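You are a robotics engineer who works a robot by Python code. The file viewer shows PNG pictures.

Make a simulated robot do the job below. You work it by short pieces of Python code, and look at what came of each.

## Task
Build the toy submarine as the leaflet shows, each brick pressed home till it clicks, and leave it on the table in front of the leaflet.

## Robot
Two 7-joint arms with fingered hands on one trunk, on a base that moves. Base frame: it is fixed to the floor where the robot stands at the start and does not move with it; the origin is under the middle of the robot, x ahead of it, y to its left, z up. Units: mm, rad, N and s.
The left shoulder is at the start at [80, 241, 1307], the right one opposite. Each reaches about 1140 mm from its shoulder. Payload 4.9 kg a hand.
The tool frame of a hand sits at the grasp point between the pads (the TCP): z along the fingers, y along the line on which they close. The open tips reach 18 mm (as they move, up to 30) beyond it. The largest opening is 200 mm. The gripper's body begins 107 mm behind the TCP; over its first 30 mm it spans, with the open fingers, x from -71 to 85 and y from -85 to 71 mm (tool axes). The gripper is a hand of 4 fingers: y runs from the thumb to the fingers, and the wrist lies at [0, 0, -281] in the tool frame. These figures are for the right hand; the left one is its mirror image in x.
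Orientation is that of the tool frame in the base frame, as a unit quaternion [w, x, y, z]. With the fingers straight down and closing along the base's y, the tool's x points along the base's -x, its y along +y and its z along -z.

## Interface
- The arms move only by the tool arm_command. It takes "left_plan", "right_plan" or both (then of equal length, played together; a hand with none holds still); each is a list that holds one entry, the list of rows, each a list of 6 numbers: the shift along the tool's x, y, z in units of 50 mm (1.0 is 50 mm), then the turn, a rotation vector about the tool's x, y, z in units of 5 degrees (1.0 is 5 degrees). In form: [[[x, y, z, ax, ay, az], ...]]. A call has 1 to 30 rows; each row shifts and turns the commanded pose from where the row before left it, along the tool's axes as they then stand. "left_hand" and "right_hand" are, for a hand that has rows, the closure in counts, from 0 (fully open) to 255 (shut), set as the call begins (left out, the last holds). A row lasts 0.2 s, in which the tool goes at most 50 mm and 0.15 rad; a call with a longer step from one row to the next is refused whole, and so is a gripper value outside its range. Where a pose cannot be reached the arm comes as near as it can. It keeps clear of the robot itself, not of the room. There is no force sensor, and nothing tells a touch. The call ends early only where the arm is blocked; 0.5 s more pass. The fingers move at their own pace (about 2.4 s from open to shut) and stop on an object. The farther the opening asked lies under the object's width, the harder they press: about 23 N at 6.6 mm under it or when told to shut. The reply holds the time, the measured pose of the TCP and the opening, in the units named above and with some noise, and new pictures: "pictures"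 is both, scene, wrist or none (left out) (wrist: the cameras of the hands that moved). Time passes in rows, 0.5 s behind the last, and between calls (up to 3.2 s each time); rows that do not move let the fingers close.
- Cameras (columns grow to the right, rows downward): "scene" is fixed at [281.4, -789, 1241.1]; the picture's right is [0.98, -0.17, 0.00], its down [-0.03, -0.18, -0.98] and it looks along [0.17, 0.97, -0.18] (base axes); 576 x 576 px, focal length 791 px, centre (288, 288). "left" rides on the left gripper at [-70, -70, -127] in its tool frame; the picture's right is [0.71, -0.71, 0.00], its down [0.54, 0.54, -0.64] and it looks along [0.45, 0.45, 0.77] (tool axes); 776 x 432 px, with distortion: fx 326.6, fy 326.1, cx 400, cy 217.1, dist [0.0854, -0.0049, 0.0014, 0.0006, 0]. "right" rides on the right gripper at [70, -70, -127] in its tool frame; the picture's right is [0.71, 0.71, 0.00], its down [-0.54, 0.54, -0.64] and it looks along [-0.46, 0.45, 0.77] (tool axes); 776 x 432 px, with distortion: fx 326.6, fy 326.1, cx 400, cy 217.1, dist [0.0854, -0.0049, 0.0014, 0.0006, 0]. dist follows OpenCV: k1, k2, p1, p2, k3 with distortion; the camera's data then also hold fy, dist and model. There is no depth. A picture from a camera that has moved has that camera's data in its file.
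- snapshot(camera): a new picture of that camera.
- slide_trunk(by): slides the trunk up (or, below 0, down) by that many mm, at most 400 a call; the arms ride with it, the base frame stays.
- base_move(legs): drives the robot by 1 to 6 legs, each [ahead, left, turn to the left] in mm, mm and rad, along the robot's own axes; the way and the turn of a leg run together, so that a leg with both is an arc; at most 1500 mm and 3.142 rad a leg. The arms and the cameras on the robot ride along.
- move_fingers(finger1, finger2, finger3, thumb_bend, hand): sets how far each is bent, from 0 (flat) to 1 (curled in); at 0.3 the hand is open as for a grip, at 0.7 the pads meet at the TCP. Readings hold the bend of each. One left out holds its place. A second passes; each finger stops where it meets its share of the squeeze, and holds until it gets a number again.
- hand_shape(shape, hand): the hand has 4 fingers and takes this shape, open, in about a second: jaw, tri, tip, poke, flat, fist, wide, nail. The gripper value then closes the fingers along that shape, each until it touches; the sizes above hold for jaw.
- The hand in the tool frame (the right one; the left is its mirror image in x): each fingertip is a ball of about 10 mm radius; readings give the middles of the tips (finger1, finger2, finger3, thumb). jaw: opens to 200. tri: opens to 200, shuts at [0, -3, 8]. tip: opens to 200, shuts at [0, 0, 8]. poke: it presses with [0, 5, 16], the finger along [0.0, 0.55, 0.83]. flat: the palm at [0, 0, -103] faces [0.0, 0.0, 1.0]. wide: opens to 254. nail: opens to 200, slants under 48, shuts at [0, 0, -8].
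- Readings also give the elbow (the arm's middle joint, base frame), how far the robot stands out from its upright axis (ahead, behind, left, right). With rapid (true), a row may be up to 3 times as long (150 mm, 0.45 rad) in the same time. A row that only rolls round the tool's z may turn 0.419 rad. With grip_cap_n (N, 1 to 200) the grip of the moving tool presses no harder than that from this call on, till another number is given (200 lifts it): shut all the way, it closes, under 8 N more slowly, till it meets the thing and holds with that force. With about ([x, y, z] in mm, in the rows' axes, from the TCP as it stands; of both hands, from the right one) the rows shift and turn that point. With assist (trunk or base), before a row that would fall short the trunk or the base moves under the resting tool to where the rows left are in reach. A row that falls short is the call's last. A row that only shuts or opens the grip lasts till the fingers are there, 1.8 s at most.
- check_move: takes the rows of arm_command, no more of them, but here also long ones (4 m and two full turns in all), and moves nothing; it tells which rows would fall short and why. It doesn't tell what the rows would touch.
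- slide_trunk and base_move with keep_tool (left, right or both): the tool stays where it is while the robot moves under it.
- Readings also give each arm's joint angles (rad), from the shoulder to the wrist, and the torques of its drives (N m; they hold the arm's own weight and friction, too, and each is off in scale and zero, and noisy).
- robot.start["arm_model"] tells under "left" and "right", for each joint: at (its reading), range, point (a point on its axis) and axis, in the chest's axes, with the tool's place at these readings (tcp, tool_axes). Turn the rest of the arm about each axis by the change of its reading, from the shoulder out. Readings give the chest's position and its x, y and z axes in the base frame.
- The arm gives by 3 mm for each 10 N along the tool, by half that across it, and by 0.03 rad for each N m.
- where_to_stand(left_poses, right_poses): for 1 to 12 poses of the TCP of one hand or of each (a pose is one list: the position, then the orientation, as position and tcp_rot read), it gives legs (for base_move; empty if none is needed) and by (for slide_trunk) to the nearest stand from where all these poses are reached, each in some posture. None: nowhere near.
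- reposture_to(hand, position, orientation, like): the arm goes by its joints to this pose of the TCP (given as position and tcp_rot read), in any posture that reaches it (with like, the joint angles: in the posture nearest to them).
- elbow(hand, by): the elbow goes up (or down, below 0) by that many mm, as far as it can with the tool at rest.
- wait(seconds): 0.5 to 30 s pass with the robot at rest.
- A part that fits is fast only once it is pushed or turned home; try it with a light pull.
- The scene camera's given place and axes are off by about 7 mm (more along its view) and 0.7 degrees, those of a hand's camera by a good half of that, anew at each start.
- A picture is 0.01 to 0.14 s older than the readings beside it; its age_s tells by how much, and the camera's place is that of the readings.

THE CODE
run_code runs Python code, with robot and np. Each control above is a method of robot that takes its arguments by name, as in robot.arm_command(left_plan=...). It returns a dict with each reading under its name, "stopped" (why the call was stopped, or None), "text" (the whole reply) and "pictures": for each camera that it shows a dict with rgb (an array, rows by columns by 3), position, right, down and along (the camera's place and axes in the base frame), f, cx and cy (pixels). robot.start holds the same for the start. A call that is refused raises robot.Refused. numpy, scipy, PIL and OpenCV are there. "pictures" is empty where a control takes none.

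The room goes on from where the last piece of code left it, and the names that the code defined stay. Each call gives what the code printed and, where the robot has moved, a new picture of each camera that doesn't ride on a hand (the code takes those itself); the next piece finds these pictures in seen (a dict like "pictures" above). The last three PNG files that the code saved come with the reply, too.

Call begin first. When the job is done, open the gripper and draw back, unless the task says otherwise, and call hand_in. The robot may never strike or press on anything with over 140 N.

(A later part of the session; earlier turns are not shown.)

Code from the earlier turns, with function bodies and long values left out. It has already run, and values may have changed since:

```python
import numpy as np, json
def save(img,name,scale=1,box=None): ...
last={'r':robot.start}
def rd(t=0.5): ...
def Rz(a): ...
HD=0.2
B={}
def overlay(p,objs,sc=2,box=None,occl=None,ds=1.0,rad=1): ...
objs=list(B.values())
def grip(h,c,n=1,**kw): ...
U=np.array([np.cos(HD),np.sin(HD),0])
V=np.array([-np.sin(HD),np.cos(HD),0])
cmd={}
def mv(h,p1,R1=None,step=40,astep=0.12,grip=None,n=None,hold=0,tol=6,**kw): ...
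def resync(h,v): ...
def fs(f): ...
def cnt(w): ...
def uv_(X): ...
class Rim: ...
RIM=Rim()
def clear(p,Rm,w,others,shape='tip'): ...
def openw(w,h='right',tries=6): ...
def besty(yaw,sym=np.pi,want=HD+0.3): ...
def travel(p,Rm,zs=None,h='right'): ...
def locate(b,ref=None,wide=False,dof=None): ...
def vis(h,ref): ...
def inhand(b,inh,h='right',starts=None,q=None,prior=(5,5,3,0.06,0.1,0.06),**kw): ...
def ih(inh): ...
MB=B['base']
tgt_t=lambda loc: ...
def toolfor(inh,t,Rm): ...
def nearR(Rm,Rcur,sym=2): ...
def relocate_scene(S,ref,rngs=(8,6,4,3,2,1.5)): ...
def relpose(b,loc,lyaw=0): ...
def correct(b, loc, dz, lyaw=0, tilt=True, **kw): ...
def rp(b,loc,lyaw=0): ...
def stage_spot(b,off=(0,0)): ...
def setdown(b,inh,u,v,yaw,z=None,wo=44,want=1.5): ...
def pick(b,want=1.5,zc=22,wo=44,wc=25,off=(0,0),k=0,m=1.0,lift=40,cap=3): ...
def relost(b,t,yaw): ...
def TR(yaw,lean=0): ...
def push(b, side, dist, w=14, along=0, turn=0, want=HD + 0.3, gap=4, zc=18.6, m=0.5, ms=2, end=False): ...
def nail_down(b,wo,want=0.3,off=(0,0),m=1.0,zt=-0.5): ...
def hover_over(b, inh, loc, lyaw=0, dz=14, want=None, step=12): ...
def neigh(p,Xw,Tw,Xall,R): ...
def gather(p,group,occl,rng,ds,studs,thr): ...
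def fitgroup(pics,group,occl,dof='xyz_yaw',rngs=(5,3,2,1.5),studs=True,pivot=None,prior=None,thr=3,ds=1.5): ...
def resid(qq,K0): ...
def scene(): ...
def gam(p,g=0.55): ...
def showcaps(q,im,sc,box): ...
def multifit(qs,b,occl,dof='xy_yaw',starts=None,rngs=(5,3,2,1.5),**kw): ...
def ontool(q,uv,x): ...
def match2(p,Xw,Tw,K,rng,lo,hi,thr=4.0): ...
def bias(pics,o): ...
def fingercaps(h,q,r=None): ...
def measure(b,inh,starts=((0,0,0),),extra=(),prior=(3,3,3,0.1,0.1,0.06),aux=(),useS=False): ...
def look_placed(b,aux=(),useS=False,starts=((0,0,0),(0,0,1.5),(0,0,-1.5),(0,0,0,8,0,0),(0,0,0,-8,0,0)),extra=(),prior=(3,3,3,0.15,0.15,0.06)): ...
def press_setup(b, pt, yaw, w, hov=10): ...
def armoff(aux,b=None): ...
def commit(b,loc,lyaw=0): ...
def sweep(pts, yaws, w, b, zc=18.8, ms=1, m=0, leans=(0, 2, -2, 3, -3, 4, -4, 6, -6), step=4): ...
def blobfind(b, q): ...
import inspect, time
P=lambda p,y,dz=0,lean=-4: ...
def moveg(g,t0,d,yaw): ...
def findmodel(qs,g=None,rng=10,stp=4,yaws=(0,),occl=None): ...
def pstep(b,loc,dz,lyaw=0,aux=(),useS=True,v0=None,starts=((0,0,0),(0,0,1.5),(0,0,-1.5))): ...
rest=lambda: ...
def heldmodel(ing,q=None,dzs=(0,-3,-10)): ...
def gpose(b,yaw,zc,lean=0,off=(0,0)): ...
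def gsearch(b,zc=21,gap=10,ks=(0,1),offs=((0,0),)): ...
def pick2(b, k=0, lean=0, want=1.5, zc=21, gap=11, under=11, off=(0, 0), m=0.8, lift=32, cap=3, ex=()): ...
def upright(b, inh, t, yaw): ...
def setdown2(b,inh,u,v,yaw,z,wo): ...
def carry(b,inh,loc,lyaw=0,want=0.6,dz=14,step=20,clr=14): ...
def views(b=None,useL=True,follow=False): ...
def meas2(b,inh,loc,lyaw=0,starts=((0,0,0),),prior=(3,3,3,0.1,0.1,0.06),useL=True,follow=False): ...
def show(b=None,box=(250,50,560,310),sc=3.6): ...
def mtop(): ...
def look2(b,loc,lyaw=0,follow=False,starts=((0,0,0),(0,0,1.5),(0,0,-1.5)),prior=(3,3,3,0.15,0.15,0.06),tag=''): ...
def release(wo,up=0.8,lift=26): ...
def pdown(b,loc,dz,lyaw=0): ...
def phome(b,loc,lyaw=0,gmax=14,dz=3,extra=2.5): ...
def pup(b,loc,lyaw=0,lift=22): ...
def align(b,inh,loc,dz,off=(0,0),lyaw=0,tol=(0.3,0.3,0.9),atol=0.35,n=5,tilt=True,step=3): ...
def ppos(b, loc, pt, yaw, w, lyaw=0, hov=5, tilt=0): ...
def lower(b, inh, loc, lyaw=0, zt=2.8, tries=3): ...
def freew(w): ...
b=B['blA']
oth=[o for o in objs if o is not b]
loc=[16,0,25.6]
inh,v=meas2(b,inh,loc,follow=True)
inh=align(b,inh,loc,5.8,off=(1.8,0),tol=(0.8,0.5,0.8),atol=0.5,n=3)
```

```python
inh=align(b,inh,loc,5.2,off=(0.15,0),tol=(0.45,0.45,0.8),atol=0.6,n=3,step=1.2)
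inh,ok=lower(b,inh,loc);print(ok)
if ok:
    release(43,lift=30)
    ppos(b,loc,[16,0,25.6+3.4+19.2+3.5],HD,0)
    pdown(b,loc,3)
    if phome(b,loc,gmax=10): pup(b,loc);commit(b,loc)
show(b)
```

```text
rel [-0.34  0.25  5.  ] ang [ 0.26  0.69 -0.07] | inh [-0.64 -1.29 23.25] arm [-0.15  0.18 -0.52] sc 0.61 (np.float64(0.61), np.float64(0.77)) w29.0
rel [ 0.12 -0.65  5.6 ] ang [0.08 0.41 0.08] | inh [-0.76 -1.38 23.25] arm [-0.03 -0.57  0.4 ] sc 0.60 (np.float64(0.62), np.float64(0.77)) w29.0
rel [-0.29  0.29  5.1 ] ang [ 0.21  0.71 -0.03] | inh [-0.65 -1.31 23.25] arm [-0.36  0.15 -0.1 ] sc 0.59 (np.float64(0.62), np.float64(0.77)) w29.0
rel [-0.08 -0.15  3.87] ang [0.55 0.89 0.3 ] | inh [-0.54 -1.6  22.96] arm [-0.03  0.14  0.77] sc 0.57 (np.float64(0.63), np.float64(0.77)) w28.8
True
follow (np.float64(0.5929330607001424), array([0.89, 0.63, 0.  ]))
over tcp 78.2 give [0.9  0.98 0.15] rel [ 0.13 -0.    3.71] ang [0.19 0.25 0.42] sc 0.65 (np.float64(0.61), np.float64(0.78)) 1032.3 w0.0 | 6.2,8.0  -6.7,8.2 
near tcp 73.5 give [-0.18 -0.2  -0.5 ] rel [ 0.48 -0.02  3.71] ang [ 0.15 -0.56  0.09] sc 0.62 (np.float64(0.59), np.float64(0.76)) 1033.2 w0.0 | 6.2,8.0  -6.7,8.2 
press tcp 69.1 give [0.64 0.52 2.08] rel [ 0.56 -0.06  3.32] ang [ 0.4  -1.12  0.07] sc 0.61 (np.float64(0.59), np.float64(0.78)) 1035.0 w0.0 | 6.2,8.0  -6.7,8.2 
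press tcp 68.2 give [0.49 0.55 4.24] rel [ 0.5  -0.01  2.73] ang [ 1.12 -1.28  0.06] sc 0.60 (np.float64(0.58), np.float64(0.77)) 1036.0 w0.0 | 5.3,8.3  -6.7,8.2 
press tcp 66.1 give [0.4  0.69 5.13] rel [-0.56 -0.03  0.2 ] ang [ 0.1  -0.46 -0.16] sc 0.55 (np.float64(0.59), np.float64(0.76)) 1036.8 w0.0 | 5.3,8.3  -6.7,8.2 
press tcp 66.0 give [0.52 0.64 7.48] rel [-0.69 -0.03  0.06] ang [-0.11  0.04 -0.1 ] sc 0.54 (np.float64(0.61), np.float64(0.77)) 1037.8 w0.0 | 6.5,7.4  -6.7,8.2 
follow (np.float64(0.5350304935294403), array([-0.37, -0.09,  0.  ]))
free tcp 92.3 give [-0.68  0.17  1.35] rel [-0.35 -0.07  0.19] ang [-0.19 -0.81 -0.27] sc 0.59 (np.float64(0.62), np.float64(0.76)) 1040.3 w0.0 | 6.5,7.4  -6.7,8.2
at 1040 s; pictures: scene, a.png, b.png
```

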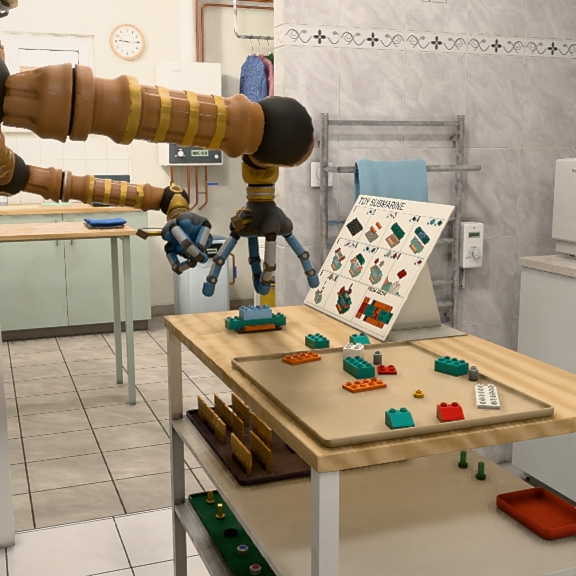

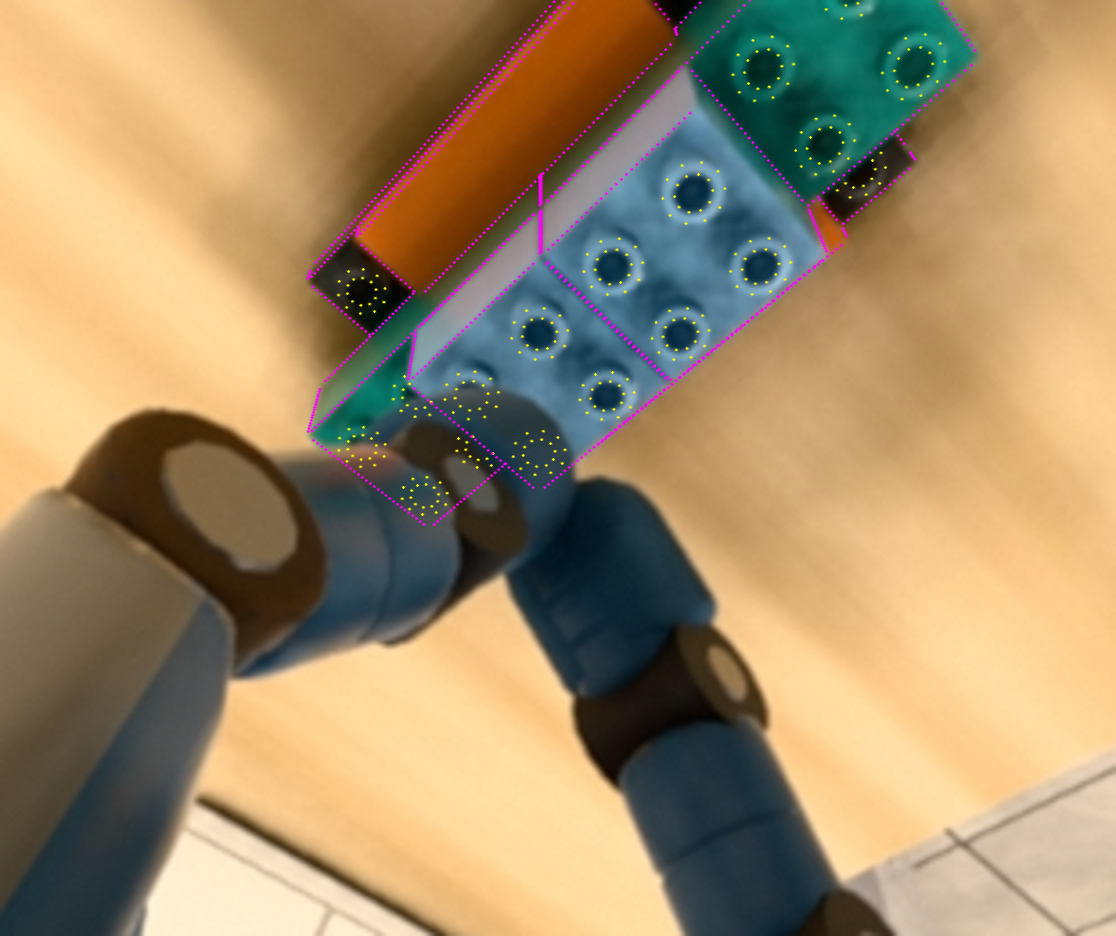

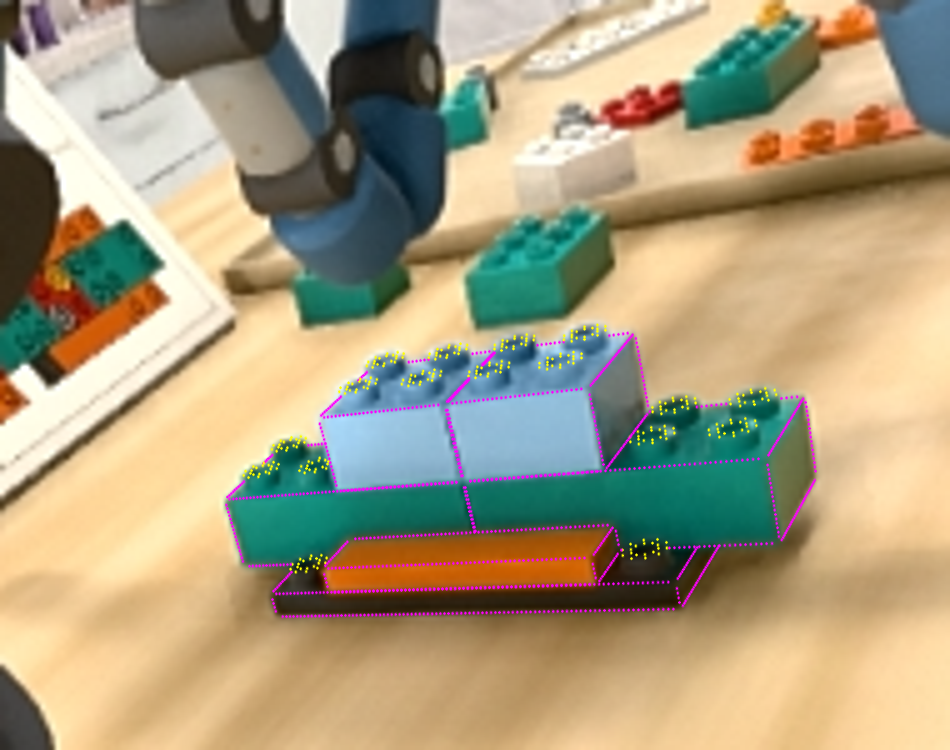

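```python
src=inspect.getsource(pick2).replace("zs=max(cmd['right'][0][2],FLOOR+85)","zs=max(cmd['right'][0][2],FLOOR+85,mtop()+38)")
exec(src)
b=B['t3A'];oth=[o for o in objs if o is not b]
for ln in (0,2,3,4): print(ln,clear(*gpose(b,b.yaw,21,ln),43,oth))
q,inh=pick2(b,k=0,lean=2,want=1.5,zc=20.5,lift=50)
loc=[-56,0,25.6]
carry(b,inh,loc,0,want=0.3,dz=28)
inh,v=meas2(b,inh,loc,follow=True);resync('right',v)
inh=align(b,inh,loc,24,off=(-2,0),n=1)
inh=align(b,inh,loc,5.8,off=(-1.8,0),tol=(0.8,0.5,0.8),atol=0.5,n=3);show(b)
```

```text
0 [(11.5, 'slB'), (2.7, 'w2')]
2 [(11.7, 'slB'), (2.5, 'w2')]
3 [(11.8, 'slB'), (2.3, 'w2')]
4 [(11.9, 'slB'), (2.3, 'w2')]
approach t3A d [-2.38  0.76  0.  ] rot [ 0.    0.   -0.12] n 210 med 0.26 sc 0.43 sd [0.08 0.08 0.   0.   0.   0.32] arm [-3.97  0.65  0.34 -0.29 -0.1   0.01]
clear [(13.3, 'slB'), (4.0, 'w2')] [ 0.03 -0.42 -0.58 -0.07  0.07 -0.04]
closed 1051.5 w26.2 | 24.1,7.8  -23.1,9.4 | side 132,-2 -133,-4 
       1052.5 w26.2 | 24.1,7.8  -23.1,9.4 | side 132,-2 -133,-4
held [-1.49 -0.7  23.93] [-0.4  -0.12  0.  ] score 0.63 1055.3 w25.9 | 24.1,7.8  -23.1,9.4 | side 132,-2 -133,-4
tool yaw 1.75 -> 0.20
follow (np.float64(0.4400623909643514), array([-0.19, -0.23,  0.  ]))
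rel [ 3.81 -1.06 29.91] ang [-0.22 -0.26  0.05] | inh [-1.12 -1.18 23.06] arm [3.85 0.19 1.03] sc 0.54 (np.float64(0.48), np.float64(0.75)) w25.9
rel [-2.27  0.04 24.35] ang [ 0.16 -0.02  0.01] | inh [-1.21 -1.06 23.2 ] arm [-0.33 -0.16  0.49] sc 0.50 (np.float64(0.49), np.float64(0.74)) w25.9
rel [-2.19 -0.35  5.97] ang [ 0.06 -0.1   0.04] | inh [-1.27 -1.06 23.25] arm [-0.35 -0.48  0.22] sc 0.51 (np.float64(0.53), np.float64(0.75)) w25.9
at 1065 s; pictures: scene, a.png, b.png
```

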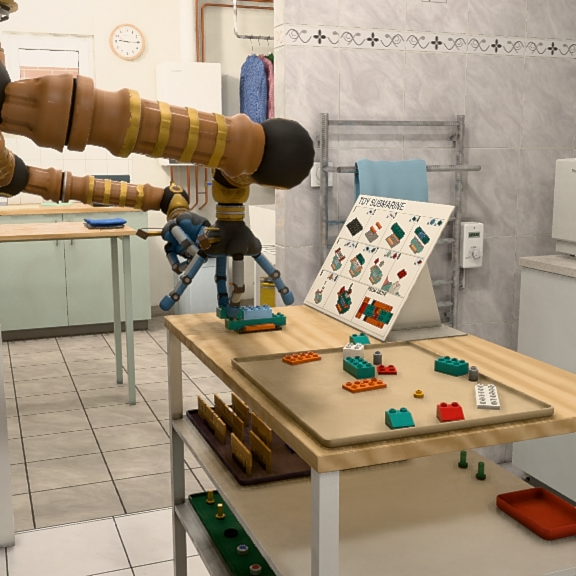

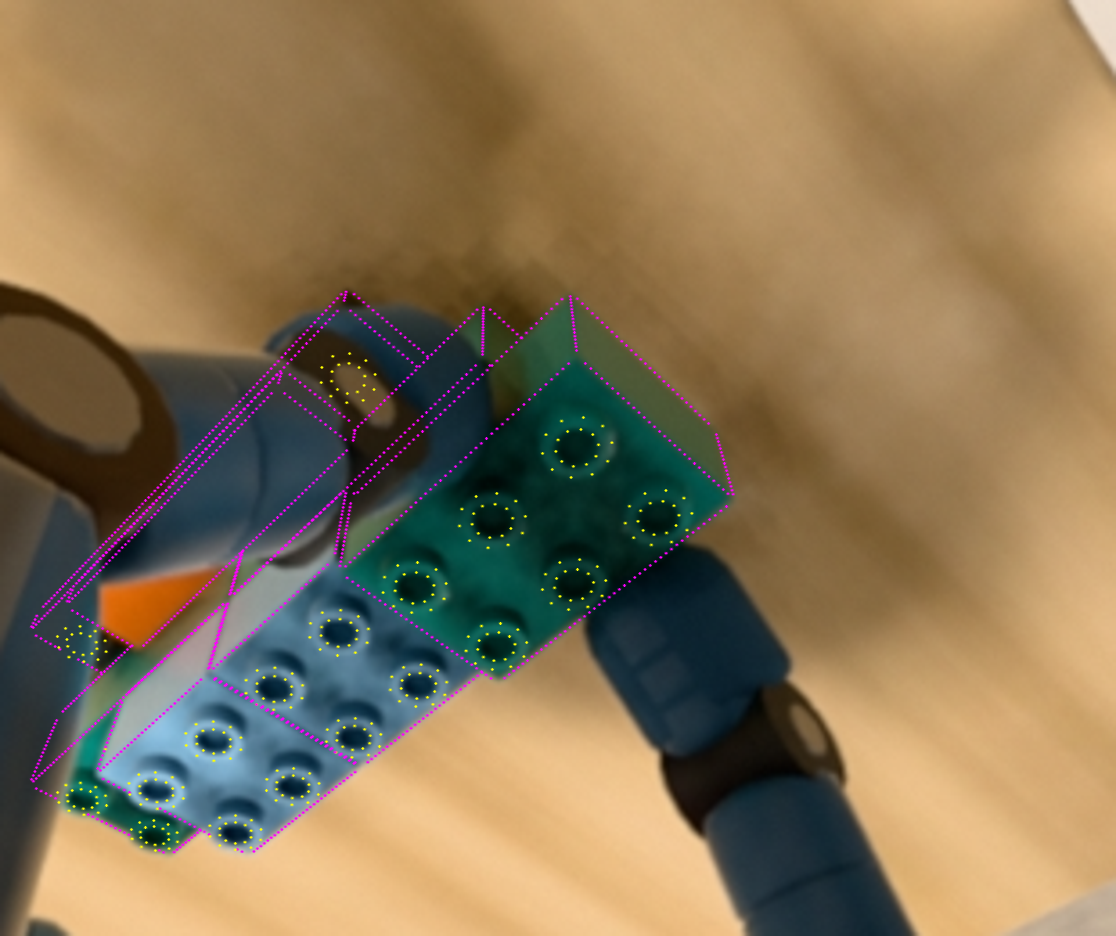

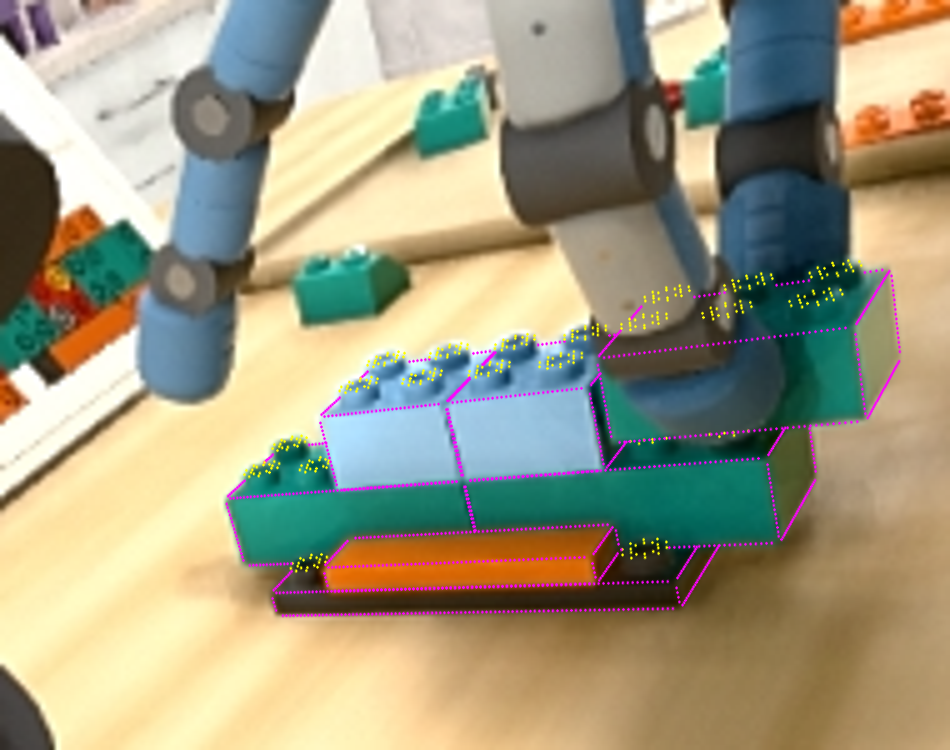

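```python
inh=align(b,inh,loc,5.2,off=(-0.15,0),tol=(0.45,0.45,0.8),atol=0.6,n=3,step=1.2)
inh,ok=lower(b,inh,loc,zt=2.4);print(ok)
if ok:
    mv('right',cmd['right'][0]+[0,0,0.4]);grip('right',cnt(36),2);rd();look2(b,loc,starts=((0,0,0),(0,0,0,0,8,0),(0,0,0,0,-8,0)))
show(b)
```

```text
rel [-0.16 -0.3   5.13] ang [ 0.13 -0.13  0.02] | inh [-1.38 -0.97 23.39] arm [-0.04 -0.45  0.07] sc 0.53 (np.float64(0.57), np.float64(0.76)) w25.9
rel [-0.13  0.72  4.12] ang [-0.57 -0.44  0.08] | inh [-1.28 -0.95 22.85] arm [-0.19  0.64  1.18] sc 0.52 (np.float64(0.57), np.float64(0.74)) w25.9
rel [-0.34  0.83  4.82] ang [-0.07 -0.2   0.25] | inh [-1.33 -0.93 23.39] arm [-0.43  0.68 -0.25] sc 0.51 (np.float64(0.54), np.float64(0.73)) w25.8
rel [-0.33 -0.74  5.48] ang [ 0.15  0.11 -0.22] | inh [-1.3  -0.93 23.33] arm [-0.1  -0.79  0.22] sc 0.51 (np.float64(0.58), np.float64(0.75)) w25.8
rel [0.07 0.02 5.66] ang [ 0.18  0.2  -0.12] | inh [-1.3  -0.93 23.36] arm [0.09 0.01 0.49] sc 0.52 (np.float64(0.58), np.float64(0.75)) w25.8
rel [-0.17 -0.21  3.37] ang [-0.1  -1.12 -0.2 ] | inh [-1.6  -1.13 22.92] arm [-0.48 -0.11  0.54] sc 0.51 (np.float64(0.56), np.float64(0.74)) w25.8
True
 tcp 51.5 give [-0.59  0.01 -0.27] rel [-0.35 -0.19  3.42] ang [ 0.06 -1.24 -0.27] sc 0.49 (np.float64(0.62), np.float64(0.72)) 1072.8 w37.3 | 28.1,7.9  -28.0,8.1
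at 1073 s; pictures: scene, a.png, b.png
```

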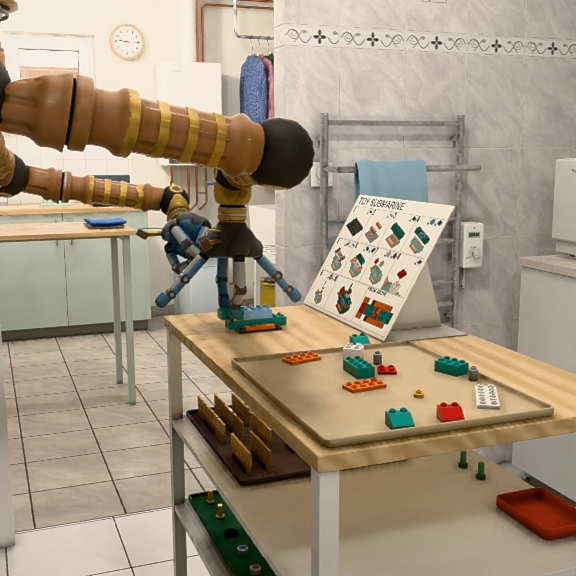

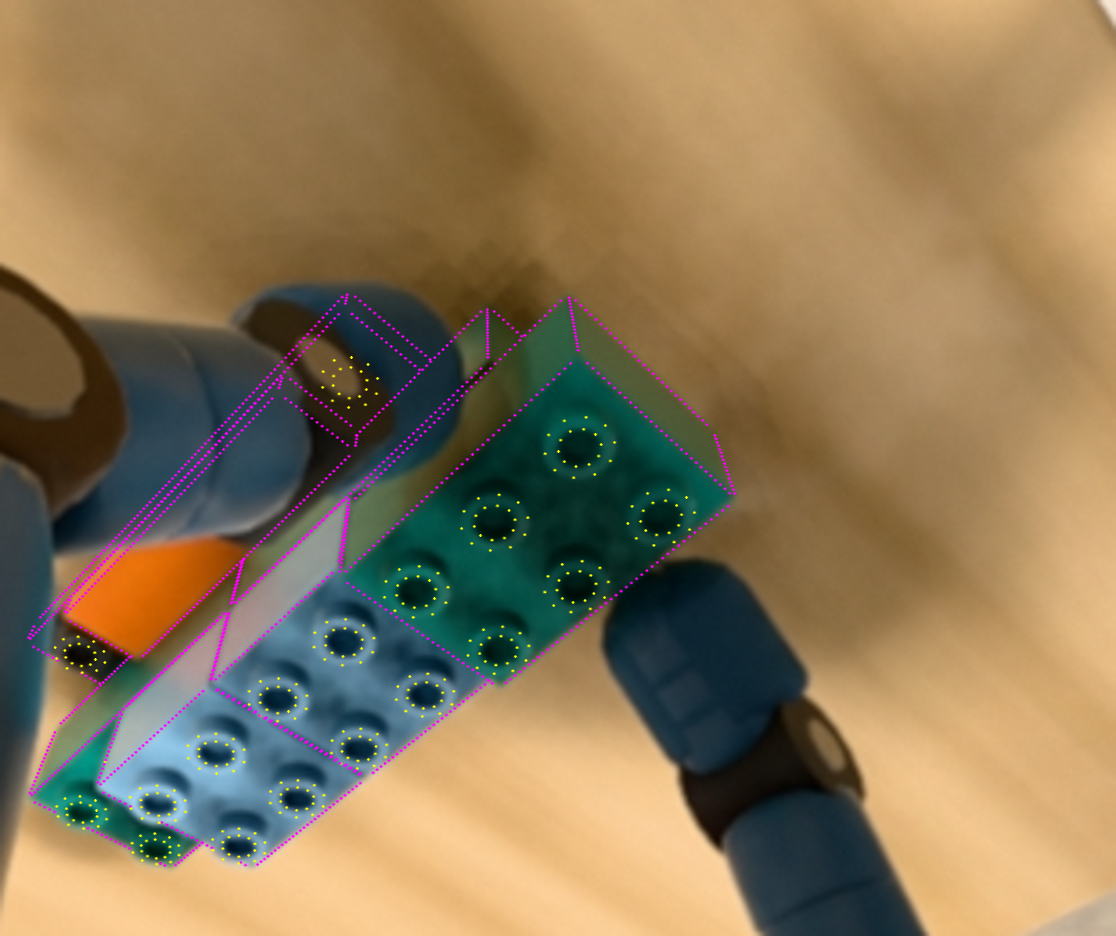

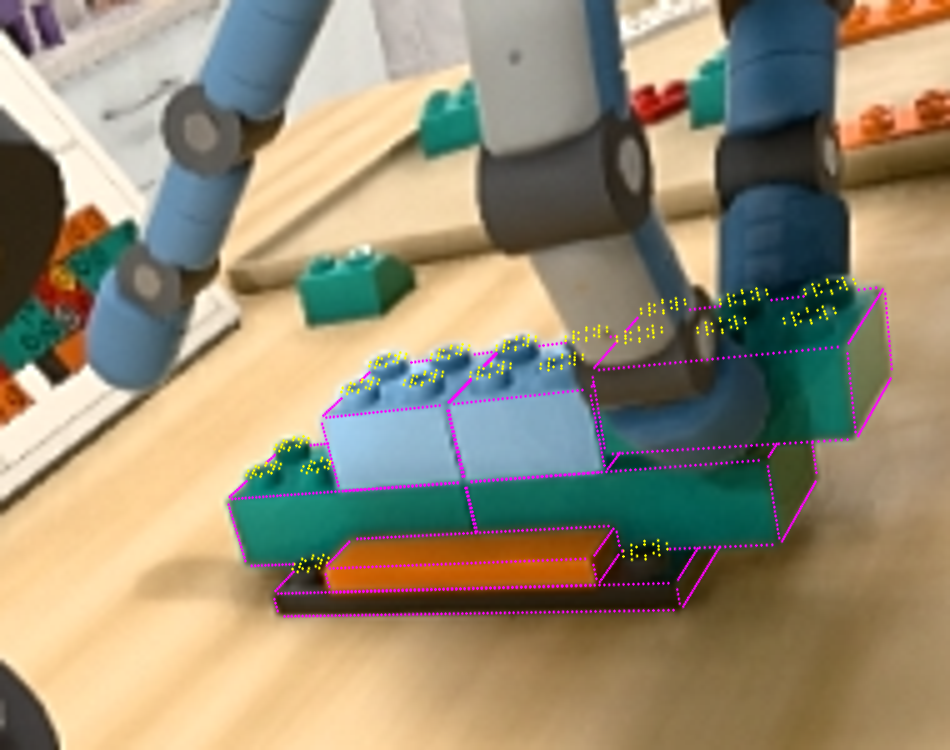

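```python
release(43,up=0.1,lift=30)
ppos(b,loc,[-46,0,25.6+3.4+19.2+3.5],HD,0)
pdown(b,loc,3)
if phome(b,loc,gmax=9,dz=2.5,extra=2): pup(b,loc);commit(b,loc)
show(b)
```

```text
follow (np.float64(0.45947251558252), array([3.36, 1.29, 0.  ]))
over tcp 78.2 give [ 0.88 -0.45  0.23] rel [-0.04  0.09  3.29] ang [ 0.41 -1.1   0.42] sc 0.47 (np.float64(0.46), np.float64(0.74)) 1082.6 w0.3 | 8.0,8.4  -5.9,7.8 
near tcp 73.6 give [-0.31  0.66 -0.38] rel [-0.05  0.19  3.42] ang [ 0.09 -1.14  0.37] sc 0.48 (np.float64(0.48), np.float64(0.76)) 1083.5 w0.3 | 8.0,8.4  -5.9,7.8 
press tcp 69.6 give [0.77 0.52 2.6 ] rel [-0.    0.13  3.4 ] ang [-0.39  0.29  0.37] sc 0.46 (np.float64(0.48), np.float64(0.75)) 1085.3 w0.3 | 8.0,8.4  -5.9,7.8 
press tcp 68.7 give [1.16 1.1  4.22] rel [-0.17  0.1   3.02] ang [-1.64  1.54  0.48] sc 0.48 (np.float64(0.49), np.float64(0.77)) 1086.2 w0.3 | 8.0,8.4  -5.9,7.8 
press tcp 67.0 give [1.1  0.93 4.97] rel [-0.15  0.08  1.26] ang [-1.29  1.35  0.6 ] sc 0.43 (np.float64(0.44), np.float64(0.74)) 1087.1 w0.3 | 8.0,8.4  -5.9,7.8 
press tcp 66.3 give [0.78 0.92 6.77] rel [-0.03 -0.39  0.59] ang [-0.74  0.33 -0.32] sc 0.39 (np.float64(0.42), np.float64(0.74)) 1088.0 w0.3 | 6.7,7.6  -5.9,7.8 
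press tcp 66.0 give [0.52 0.96 9.04] rel [-0.05 -0.09  0.09] ang [-0.36 -0.57  0.05] sc 0.40 (np.float64(0.45), np.float64(0.75)) 1088.9 w0.3 | 6.7,7.6  -5.9,7.8 
press tcp 66.0 give [ 0.46  1.02 11.01] rel [-0.04 -0.1   0.03] ang [-0.4  -0.55  0.01] sc 0.39 (np.float64(0.44), np.float64(0.72)) 1089.6 w0.3 | 6.7,7.6  -5.9,7.8 
follow (np.float64(0.45962754463487626), array([-1.66, -0.28,  0.  ]))
free tcp 91.6 give [1.21 0.59 0.59] rel [-0.09 -0.25  0.18] ang [-0.12 -0.53 -0.05] sc 0.56 (np.float64(0.46), np.float64(0.72)) 1092.7 w0.3 | 7.8,7.3  -5.9,7.8
at 1095 s; pictures: scene, a.png, b.png
```

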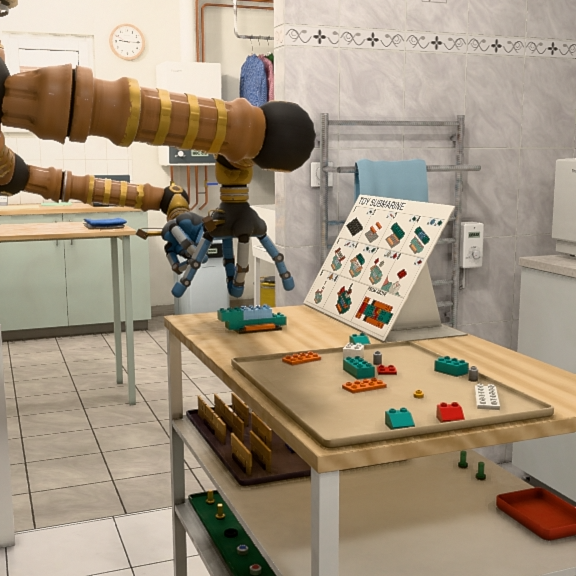

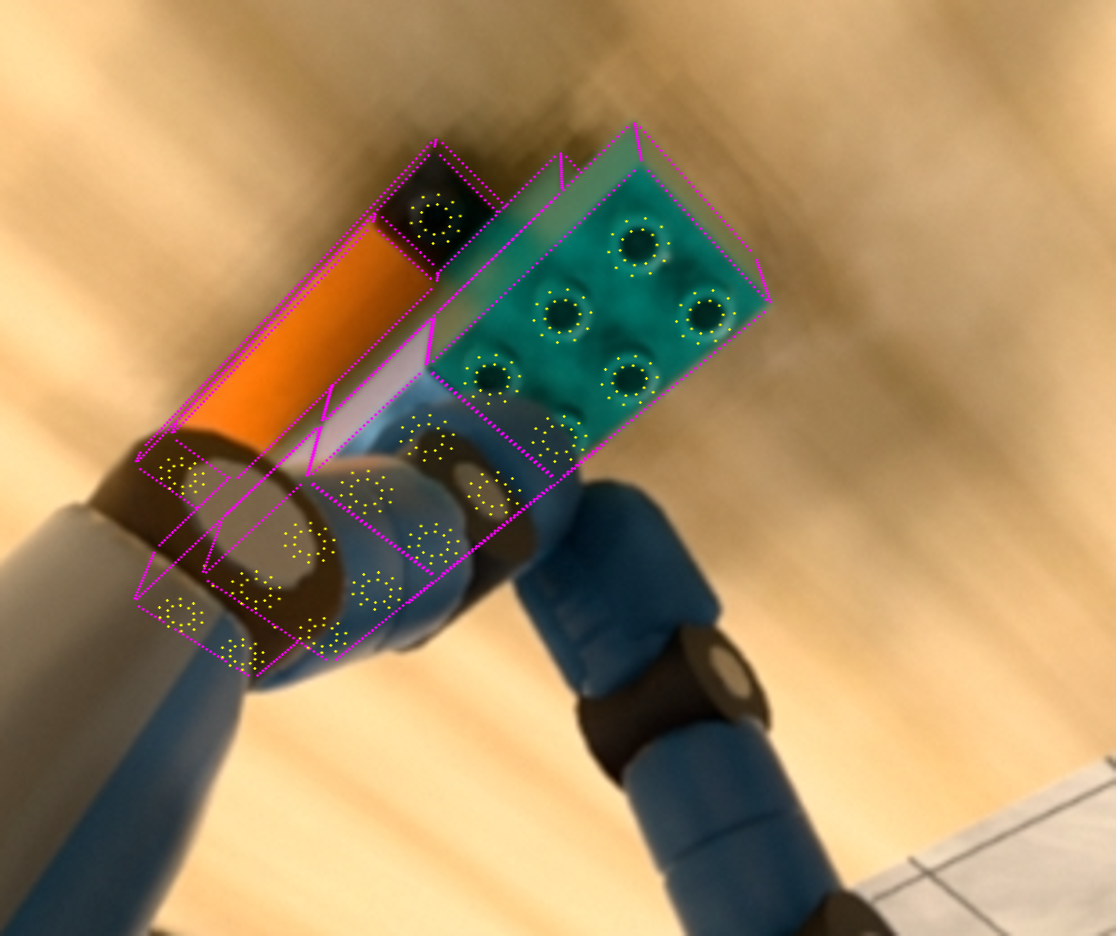

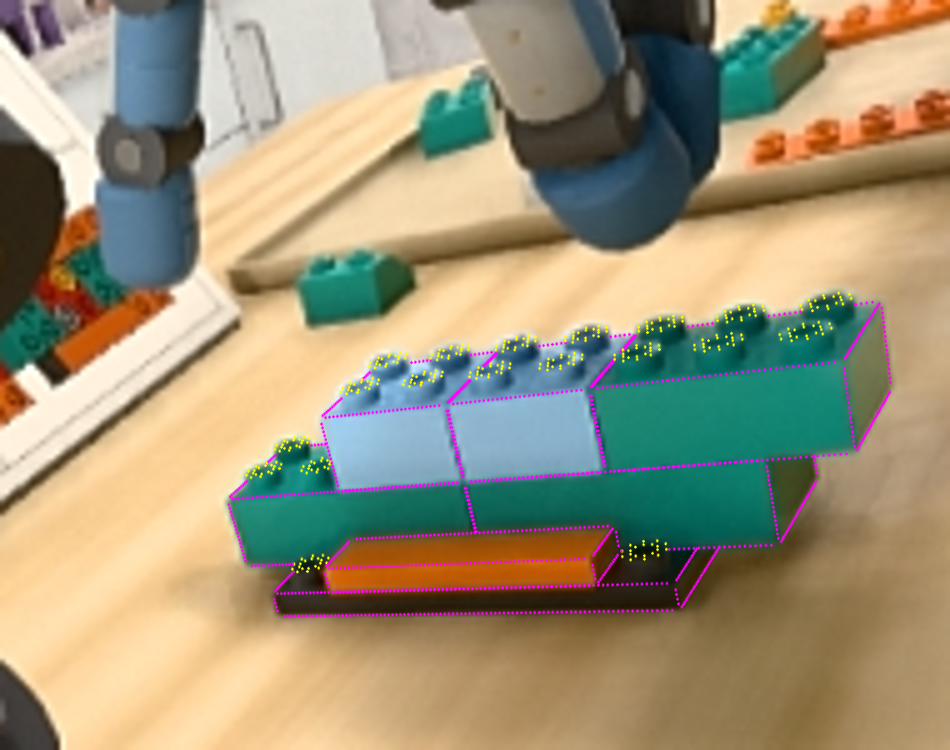

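```python
b=B['t3B'];oth=[o for o in objs if o is not b]
print(vars(RIM) if hasattr(RIM,'__dict__') else RIM)
for zc in (25,26.5,28,29):
    print(zc,[clear(*gpose(b,b.yaw,zc,0,off),39,oth)[0] for off in((0,0),(-8,0),(8,0))])
y=besty(b.yaw,want=1.6)
travel(*gpose(b,y,70),zs=mtop()+42);freew(39)
q,f,v=locate(b);print(fs(f),v);resync('right',v)
im=overlay(q,objs,sc=3,box=(200,20,660,380))
save(im,'a.png')
```

```text
{}
25 [(-3.0, 'rim'), (-2.6, 'rim'), (-3.0, 'rim')]
26.5 [(-1.5, 'rim'), (-1.2, 'rim'), (-1.5, 'rim')]
28 [(0.0, 'rim'), (0.3, 'rim'), (0.0, 'rim')]
29 [(1.0, 'rim'), (1.2, 'rim'), (1.0, 'rim')]
d [-0.53 -0.25  0.  ] rot [0.   0.   0.19] n 221 med 0.20 sc 0.60 sd [0.08 0.08 0.   0.   0.   0.29] [-0.87  0.72  2.52 -0.26  0.08 -0.16]
at 1108 s; pictures: scene, a.png
```

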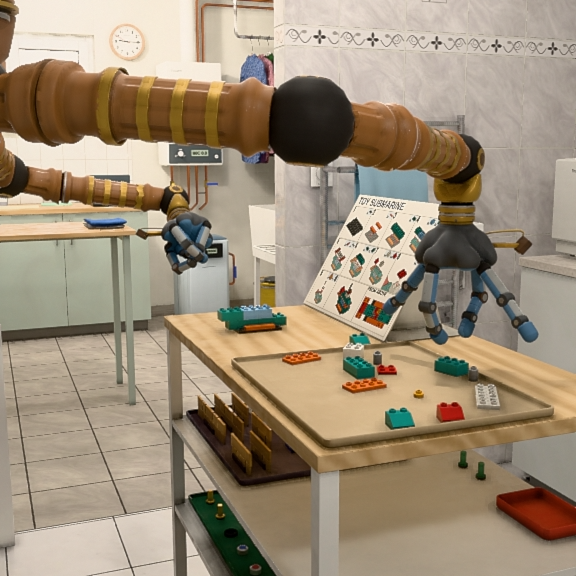

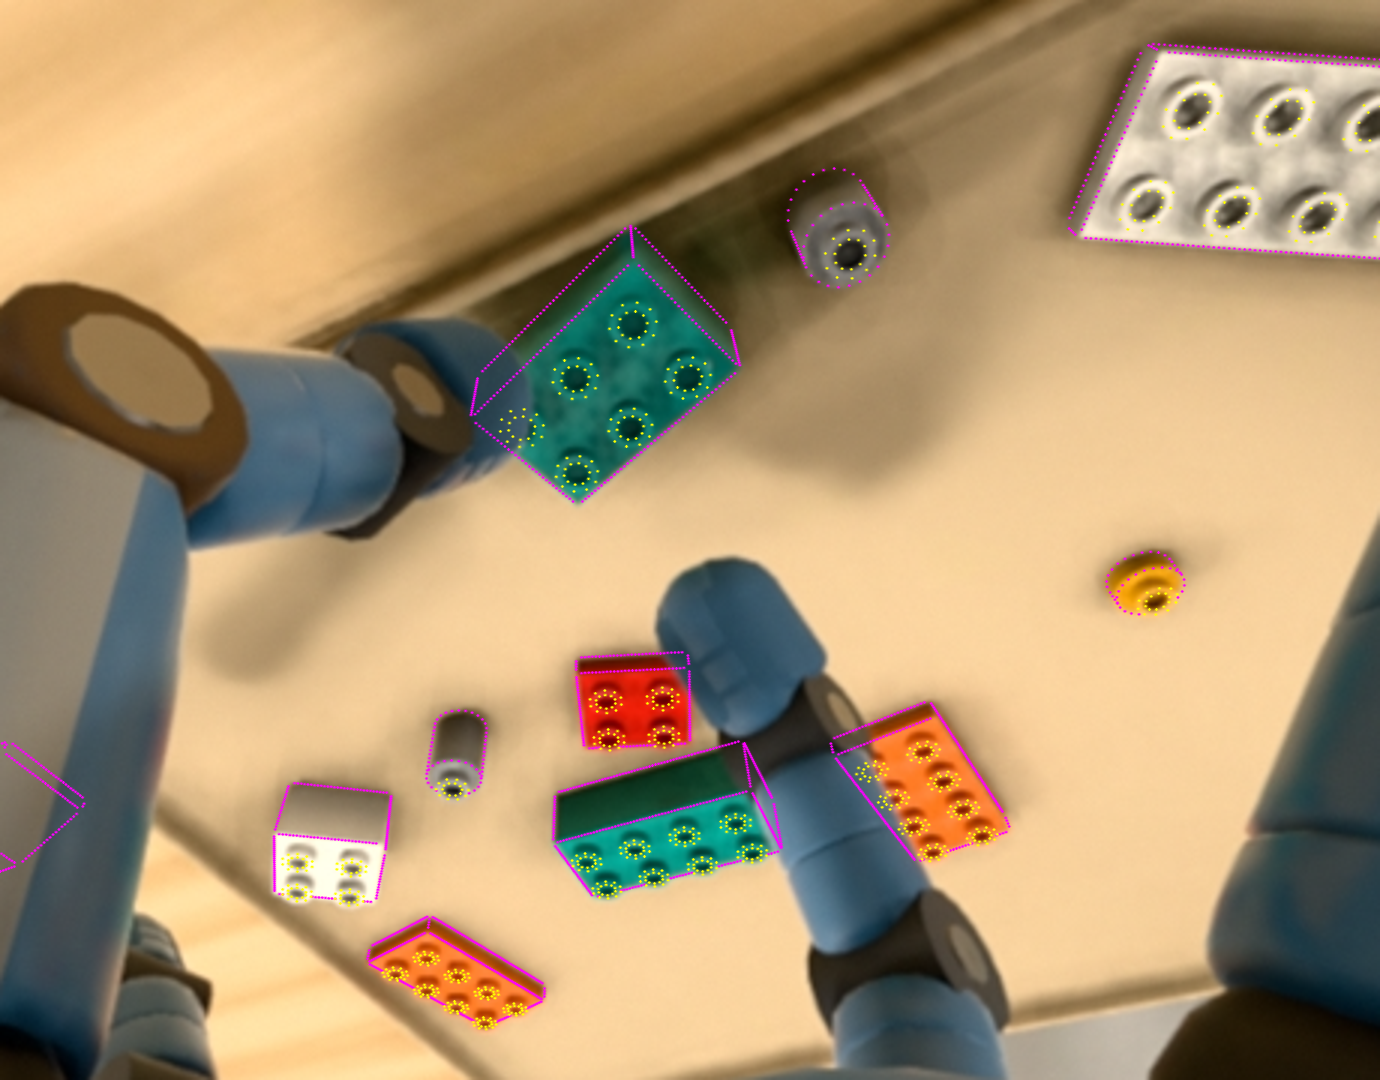

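```python
y=besty(b.yaw,want=1.9)
mv('right',*gpose(b,y,44),step=12);q,f,v=locate(b);print(fs(f),v);resync('right',v*[1,1,1,0,0,0])
mv('right',*gpose(b,y,34),step=6);q,f,v=locate(b);print(fs(f),v);resync('right',v*[1,1,1,0,0,0])
p,Rm=gpose(b,y,28.6);mv('right',p,Rm,step=3)
d=Rm[:,1]*np.sign(-Rm[:,1]@U);print(d@U,d@V)
mv('right',p+d*12,step=3);mv('right',p+d*20-[0,0,3],step=3);mv('right',p+d*36-[0,0,6],step=3)
mv('right',p+d*31-[0,0,6],step=3);mv('right',p+d*31+[0,0,25],step=8)
b.t=b.t+d*31;q,f,v=locate(b,wide=True);print(fs(f),uv_(b.t),np.degrees(b.yaw-HD));save(overlay(q,objs,sc=1.8),'a.png')
gsearch(b,ks=(0,))
```

```text
d [-0.04  0.1   0.  ] rot [ 0.    0.   -0.06] n 236 med 0.20 sc 0.58 sd [0.08 0.07 0.   0.   0.   0.26] [ 0.53 -0.17 -0.32  0.04 -0.02  0.21]
d [-0.03 -0.    0.  ] rot [ 0.  0. -0.] n 239 med 0.19 sc 0.60 sd [0.07 0.06 0.   0.   0.   0.23] [-0.65 -0.32 -0.25  0.02 -0.04  0.18]
-0.9476155557207174 -0.3194131471247167
d [ 0.16 -0.43  0.  ] rot [0.   0.   1.35] n 219 med 0.15 sc 0.61 sd [0.08 0.07 0.   0.   0.   0.27] [318.23 232.55] 105.91628311330464
t3B k 0 off (0, 0) yaw 2.05 [(8.8, 'rim'), (1.0, 'w6')] best lean (6, [(8.9, 'rim'), (12.6, 'w6')])
at 1117 s; pictures: scene, a.png
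```

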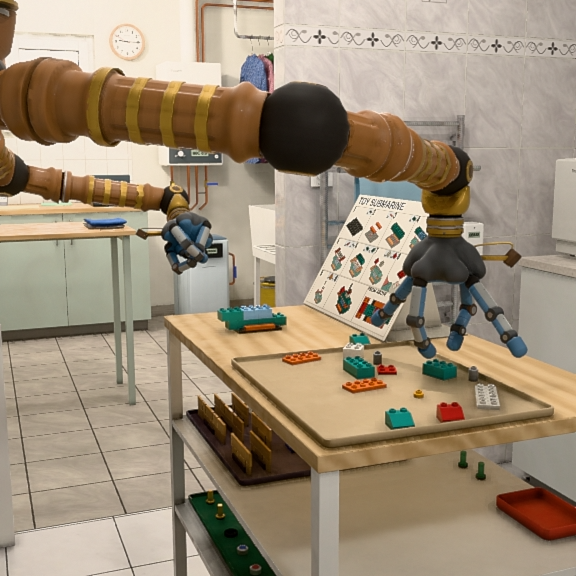

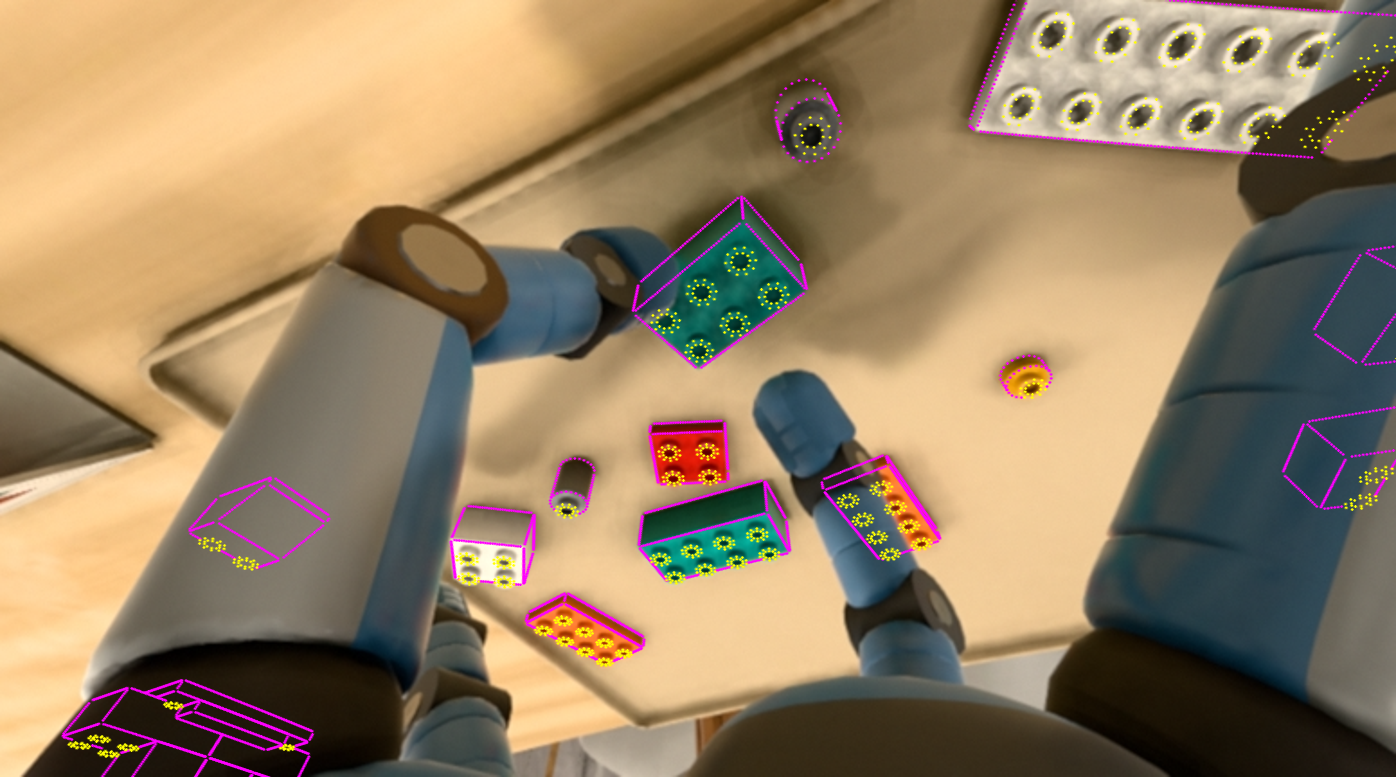

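```python
def pclear(b,inh,loc,lyaw=0,dz=3,w=28,shape='tip'):
    Rt=nearR(MB.R@Rz(lyaw),b.R,1 if b.kind=='slope' else 4 if b.nx==b.ny else 2);Rm=Rt@inh[1].T
    return clear(tgt_t(loc)+[0,0,dz]-Rm@inh[0],Rm,w,[o for o in objs if o is not b],shape)
q,inh=pick2(b,k=0,lean=6,want=1.9,zc=22,lift=50)
loc=[56,0,25.6]
carry(b,inh,loc,0,want=0.3,dz=30)
inh,v=meas2(b,inh,loc,follow=True);resync('right',v);print(pclear(b,inh,loc));show(b)
```

```text
approach t3B d [-0.1   0.06  0.  ] rot [0.   0.   0.12] n 225 med 0.15 sc 0.63 sd [0.08 0.08 0.   0.   0.   0.28] arm [ 0.93 -0.17  0.23 -0.17 -0.19  0.14]
clear [(9.3, 'rim'), (13.6, 'w6')] [ 0.27 -0.46  0.15 -0.2  -0.14 -0.  ]
closed 1125.4 w30.6 | 24.6,8.2  -24.3,7.7 | side 138,-7 -138,-6 
       1126.4 w30.1 | 24.6,8.2  -24.3,7.7 | side 133,-2 -138,-7
held [-1.54 -0.99 22.96] [ 0.16 -0.23 -0.  ] score 0.72 1129.0 w29.6 | 24.6,8.2  -24.3,7.7 | side 133,-2 -138,-7
tool yaw 2.05 -> 0.20
follow (np.float64(0.5746830258258543), array([-0.92, -0.12,  0.  ]))
rel [ 0.27  0.63 30.84] ang [ 0.6   0.22 -0.09] | inh [-1.4  -0.96 22.7 ] arm [-0.61  0.68  0.56] sc 0.57 (np.float64(0.6), np.float64(0.74)) w29.3
[(4.4, 't4A'), (4.1, 't3A')]
at 1138 s; pictures: scene, a.png, b.png
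```

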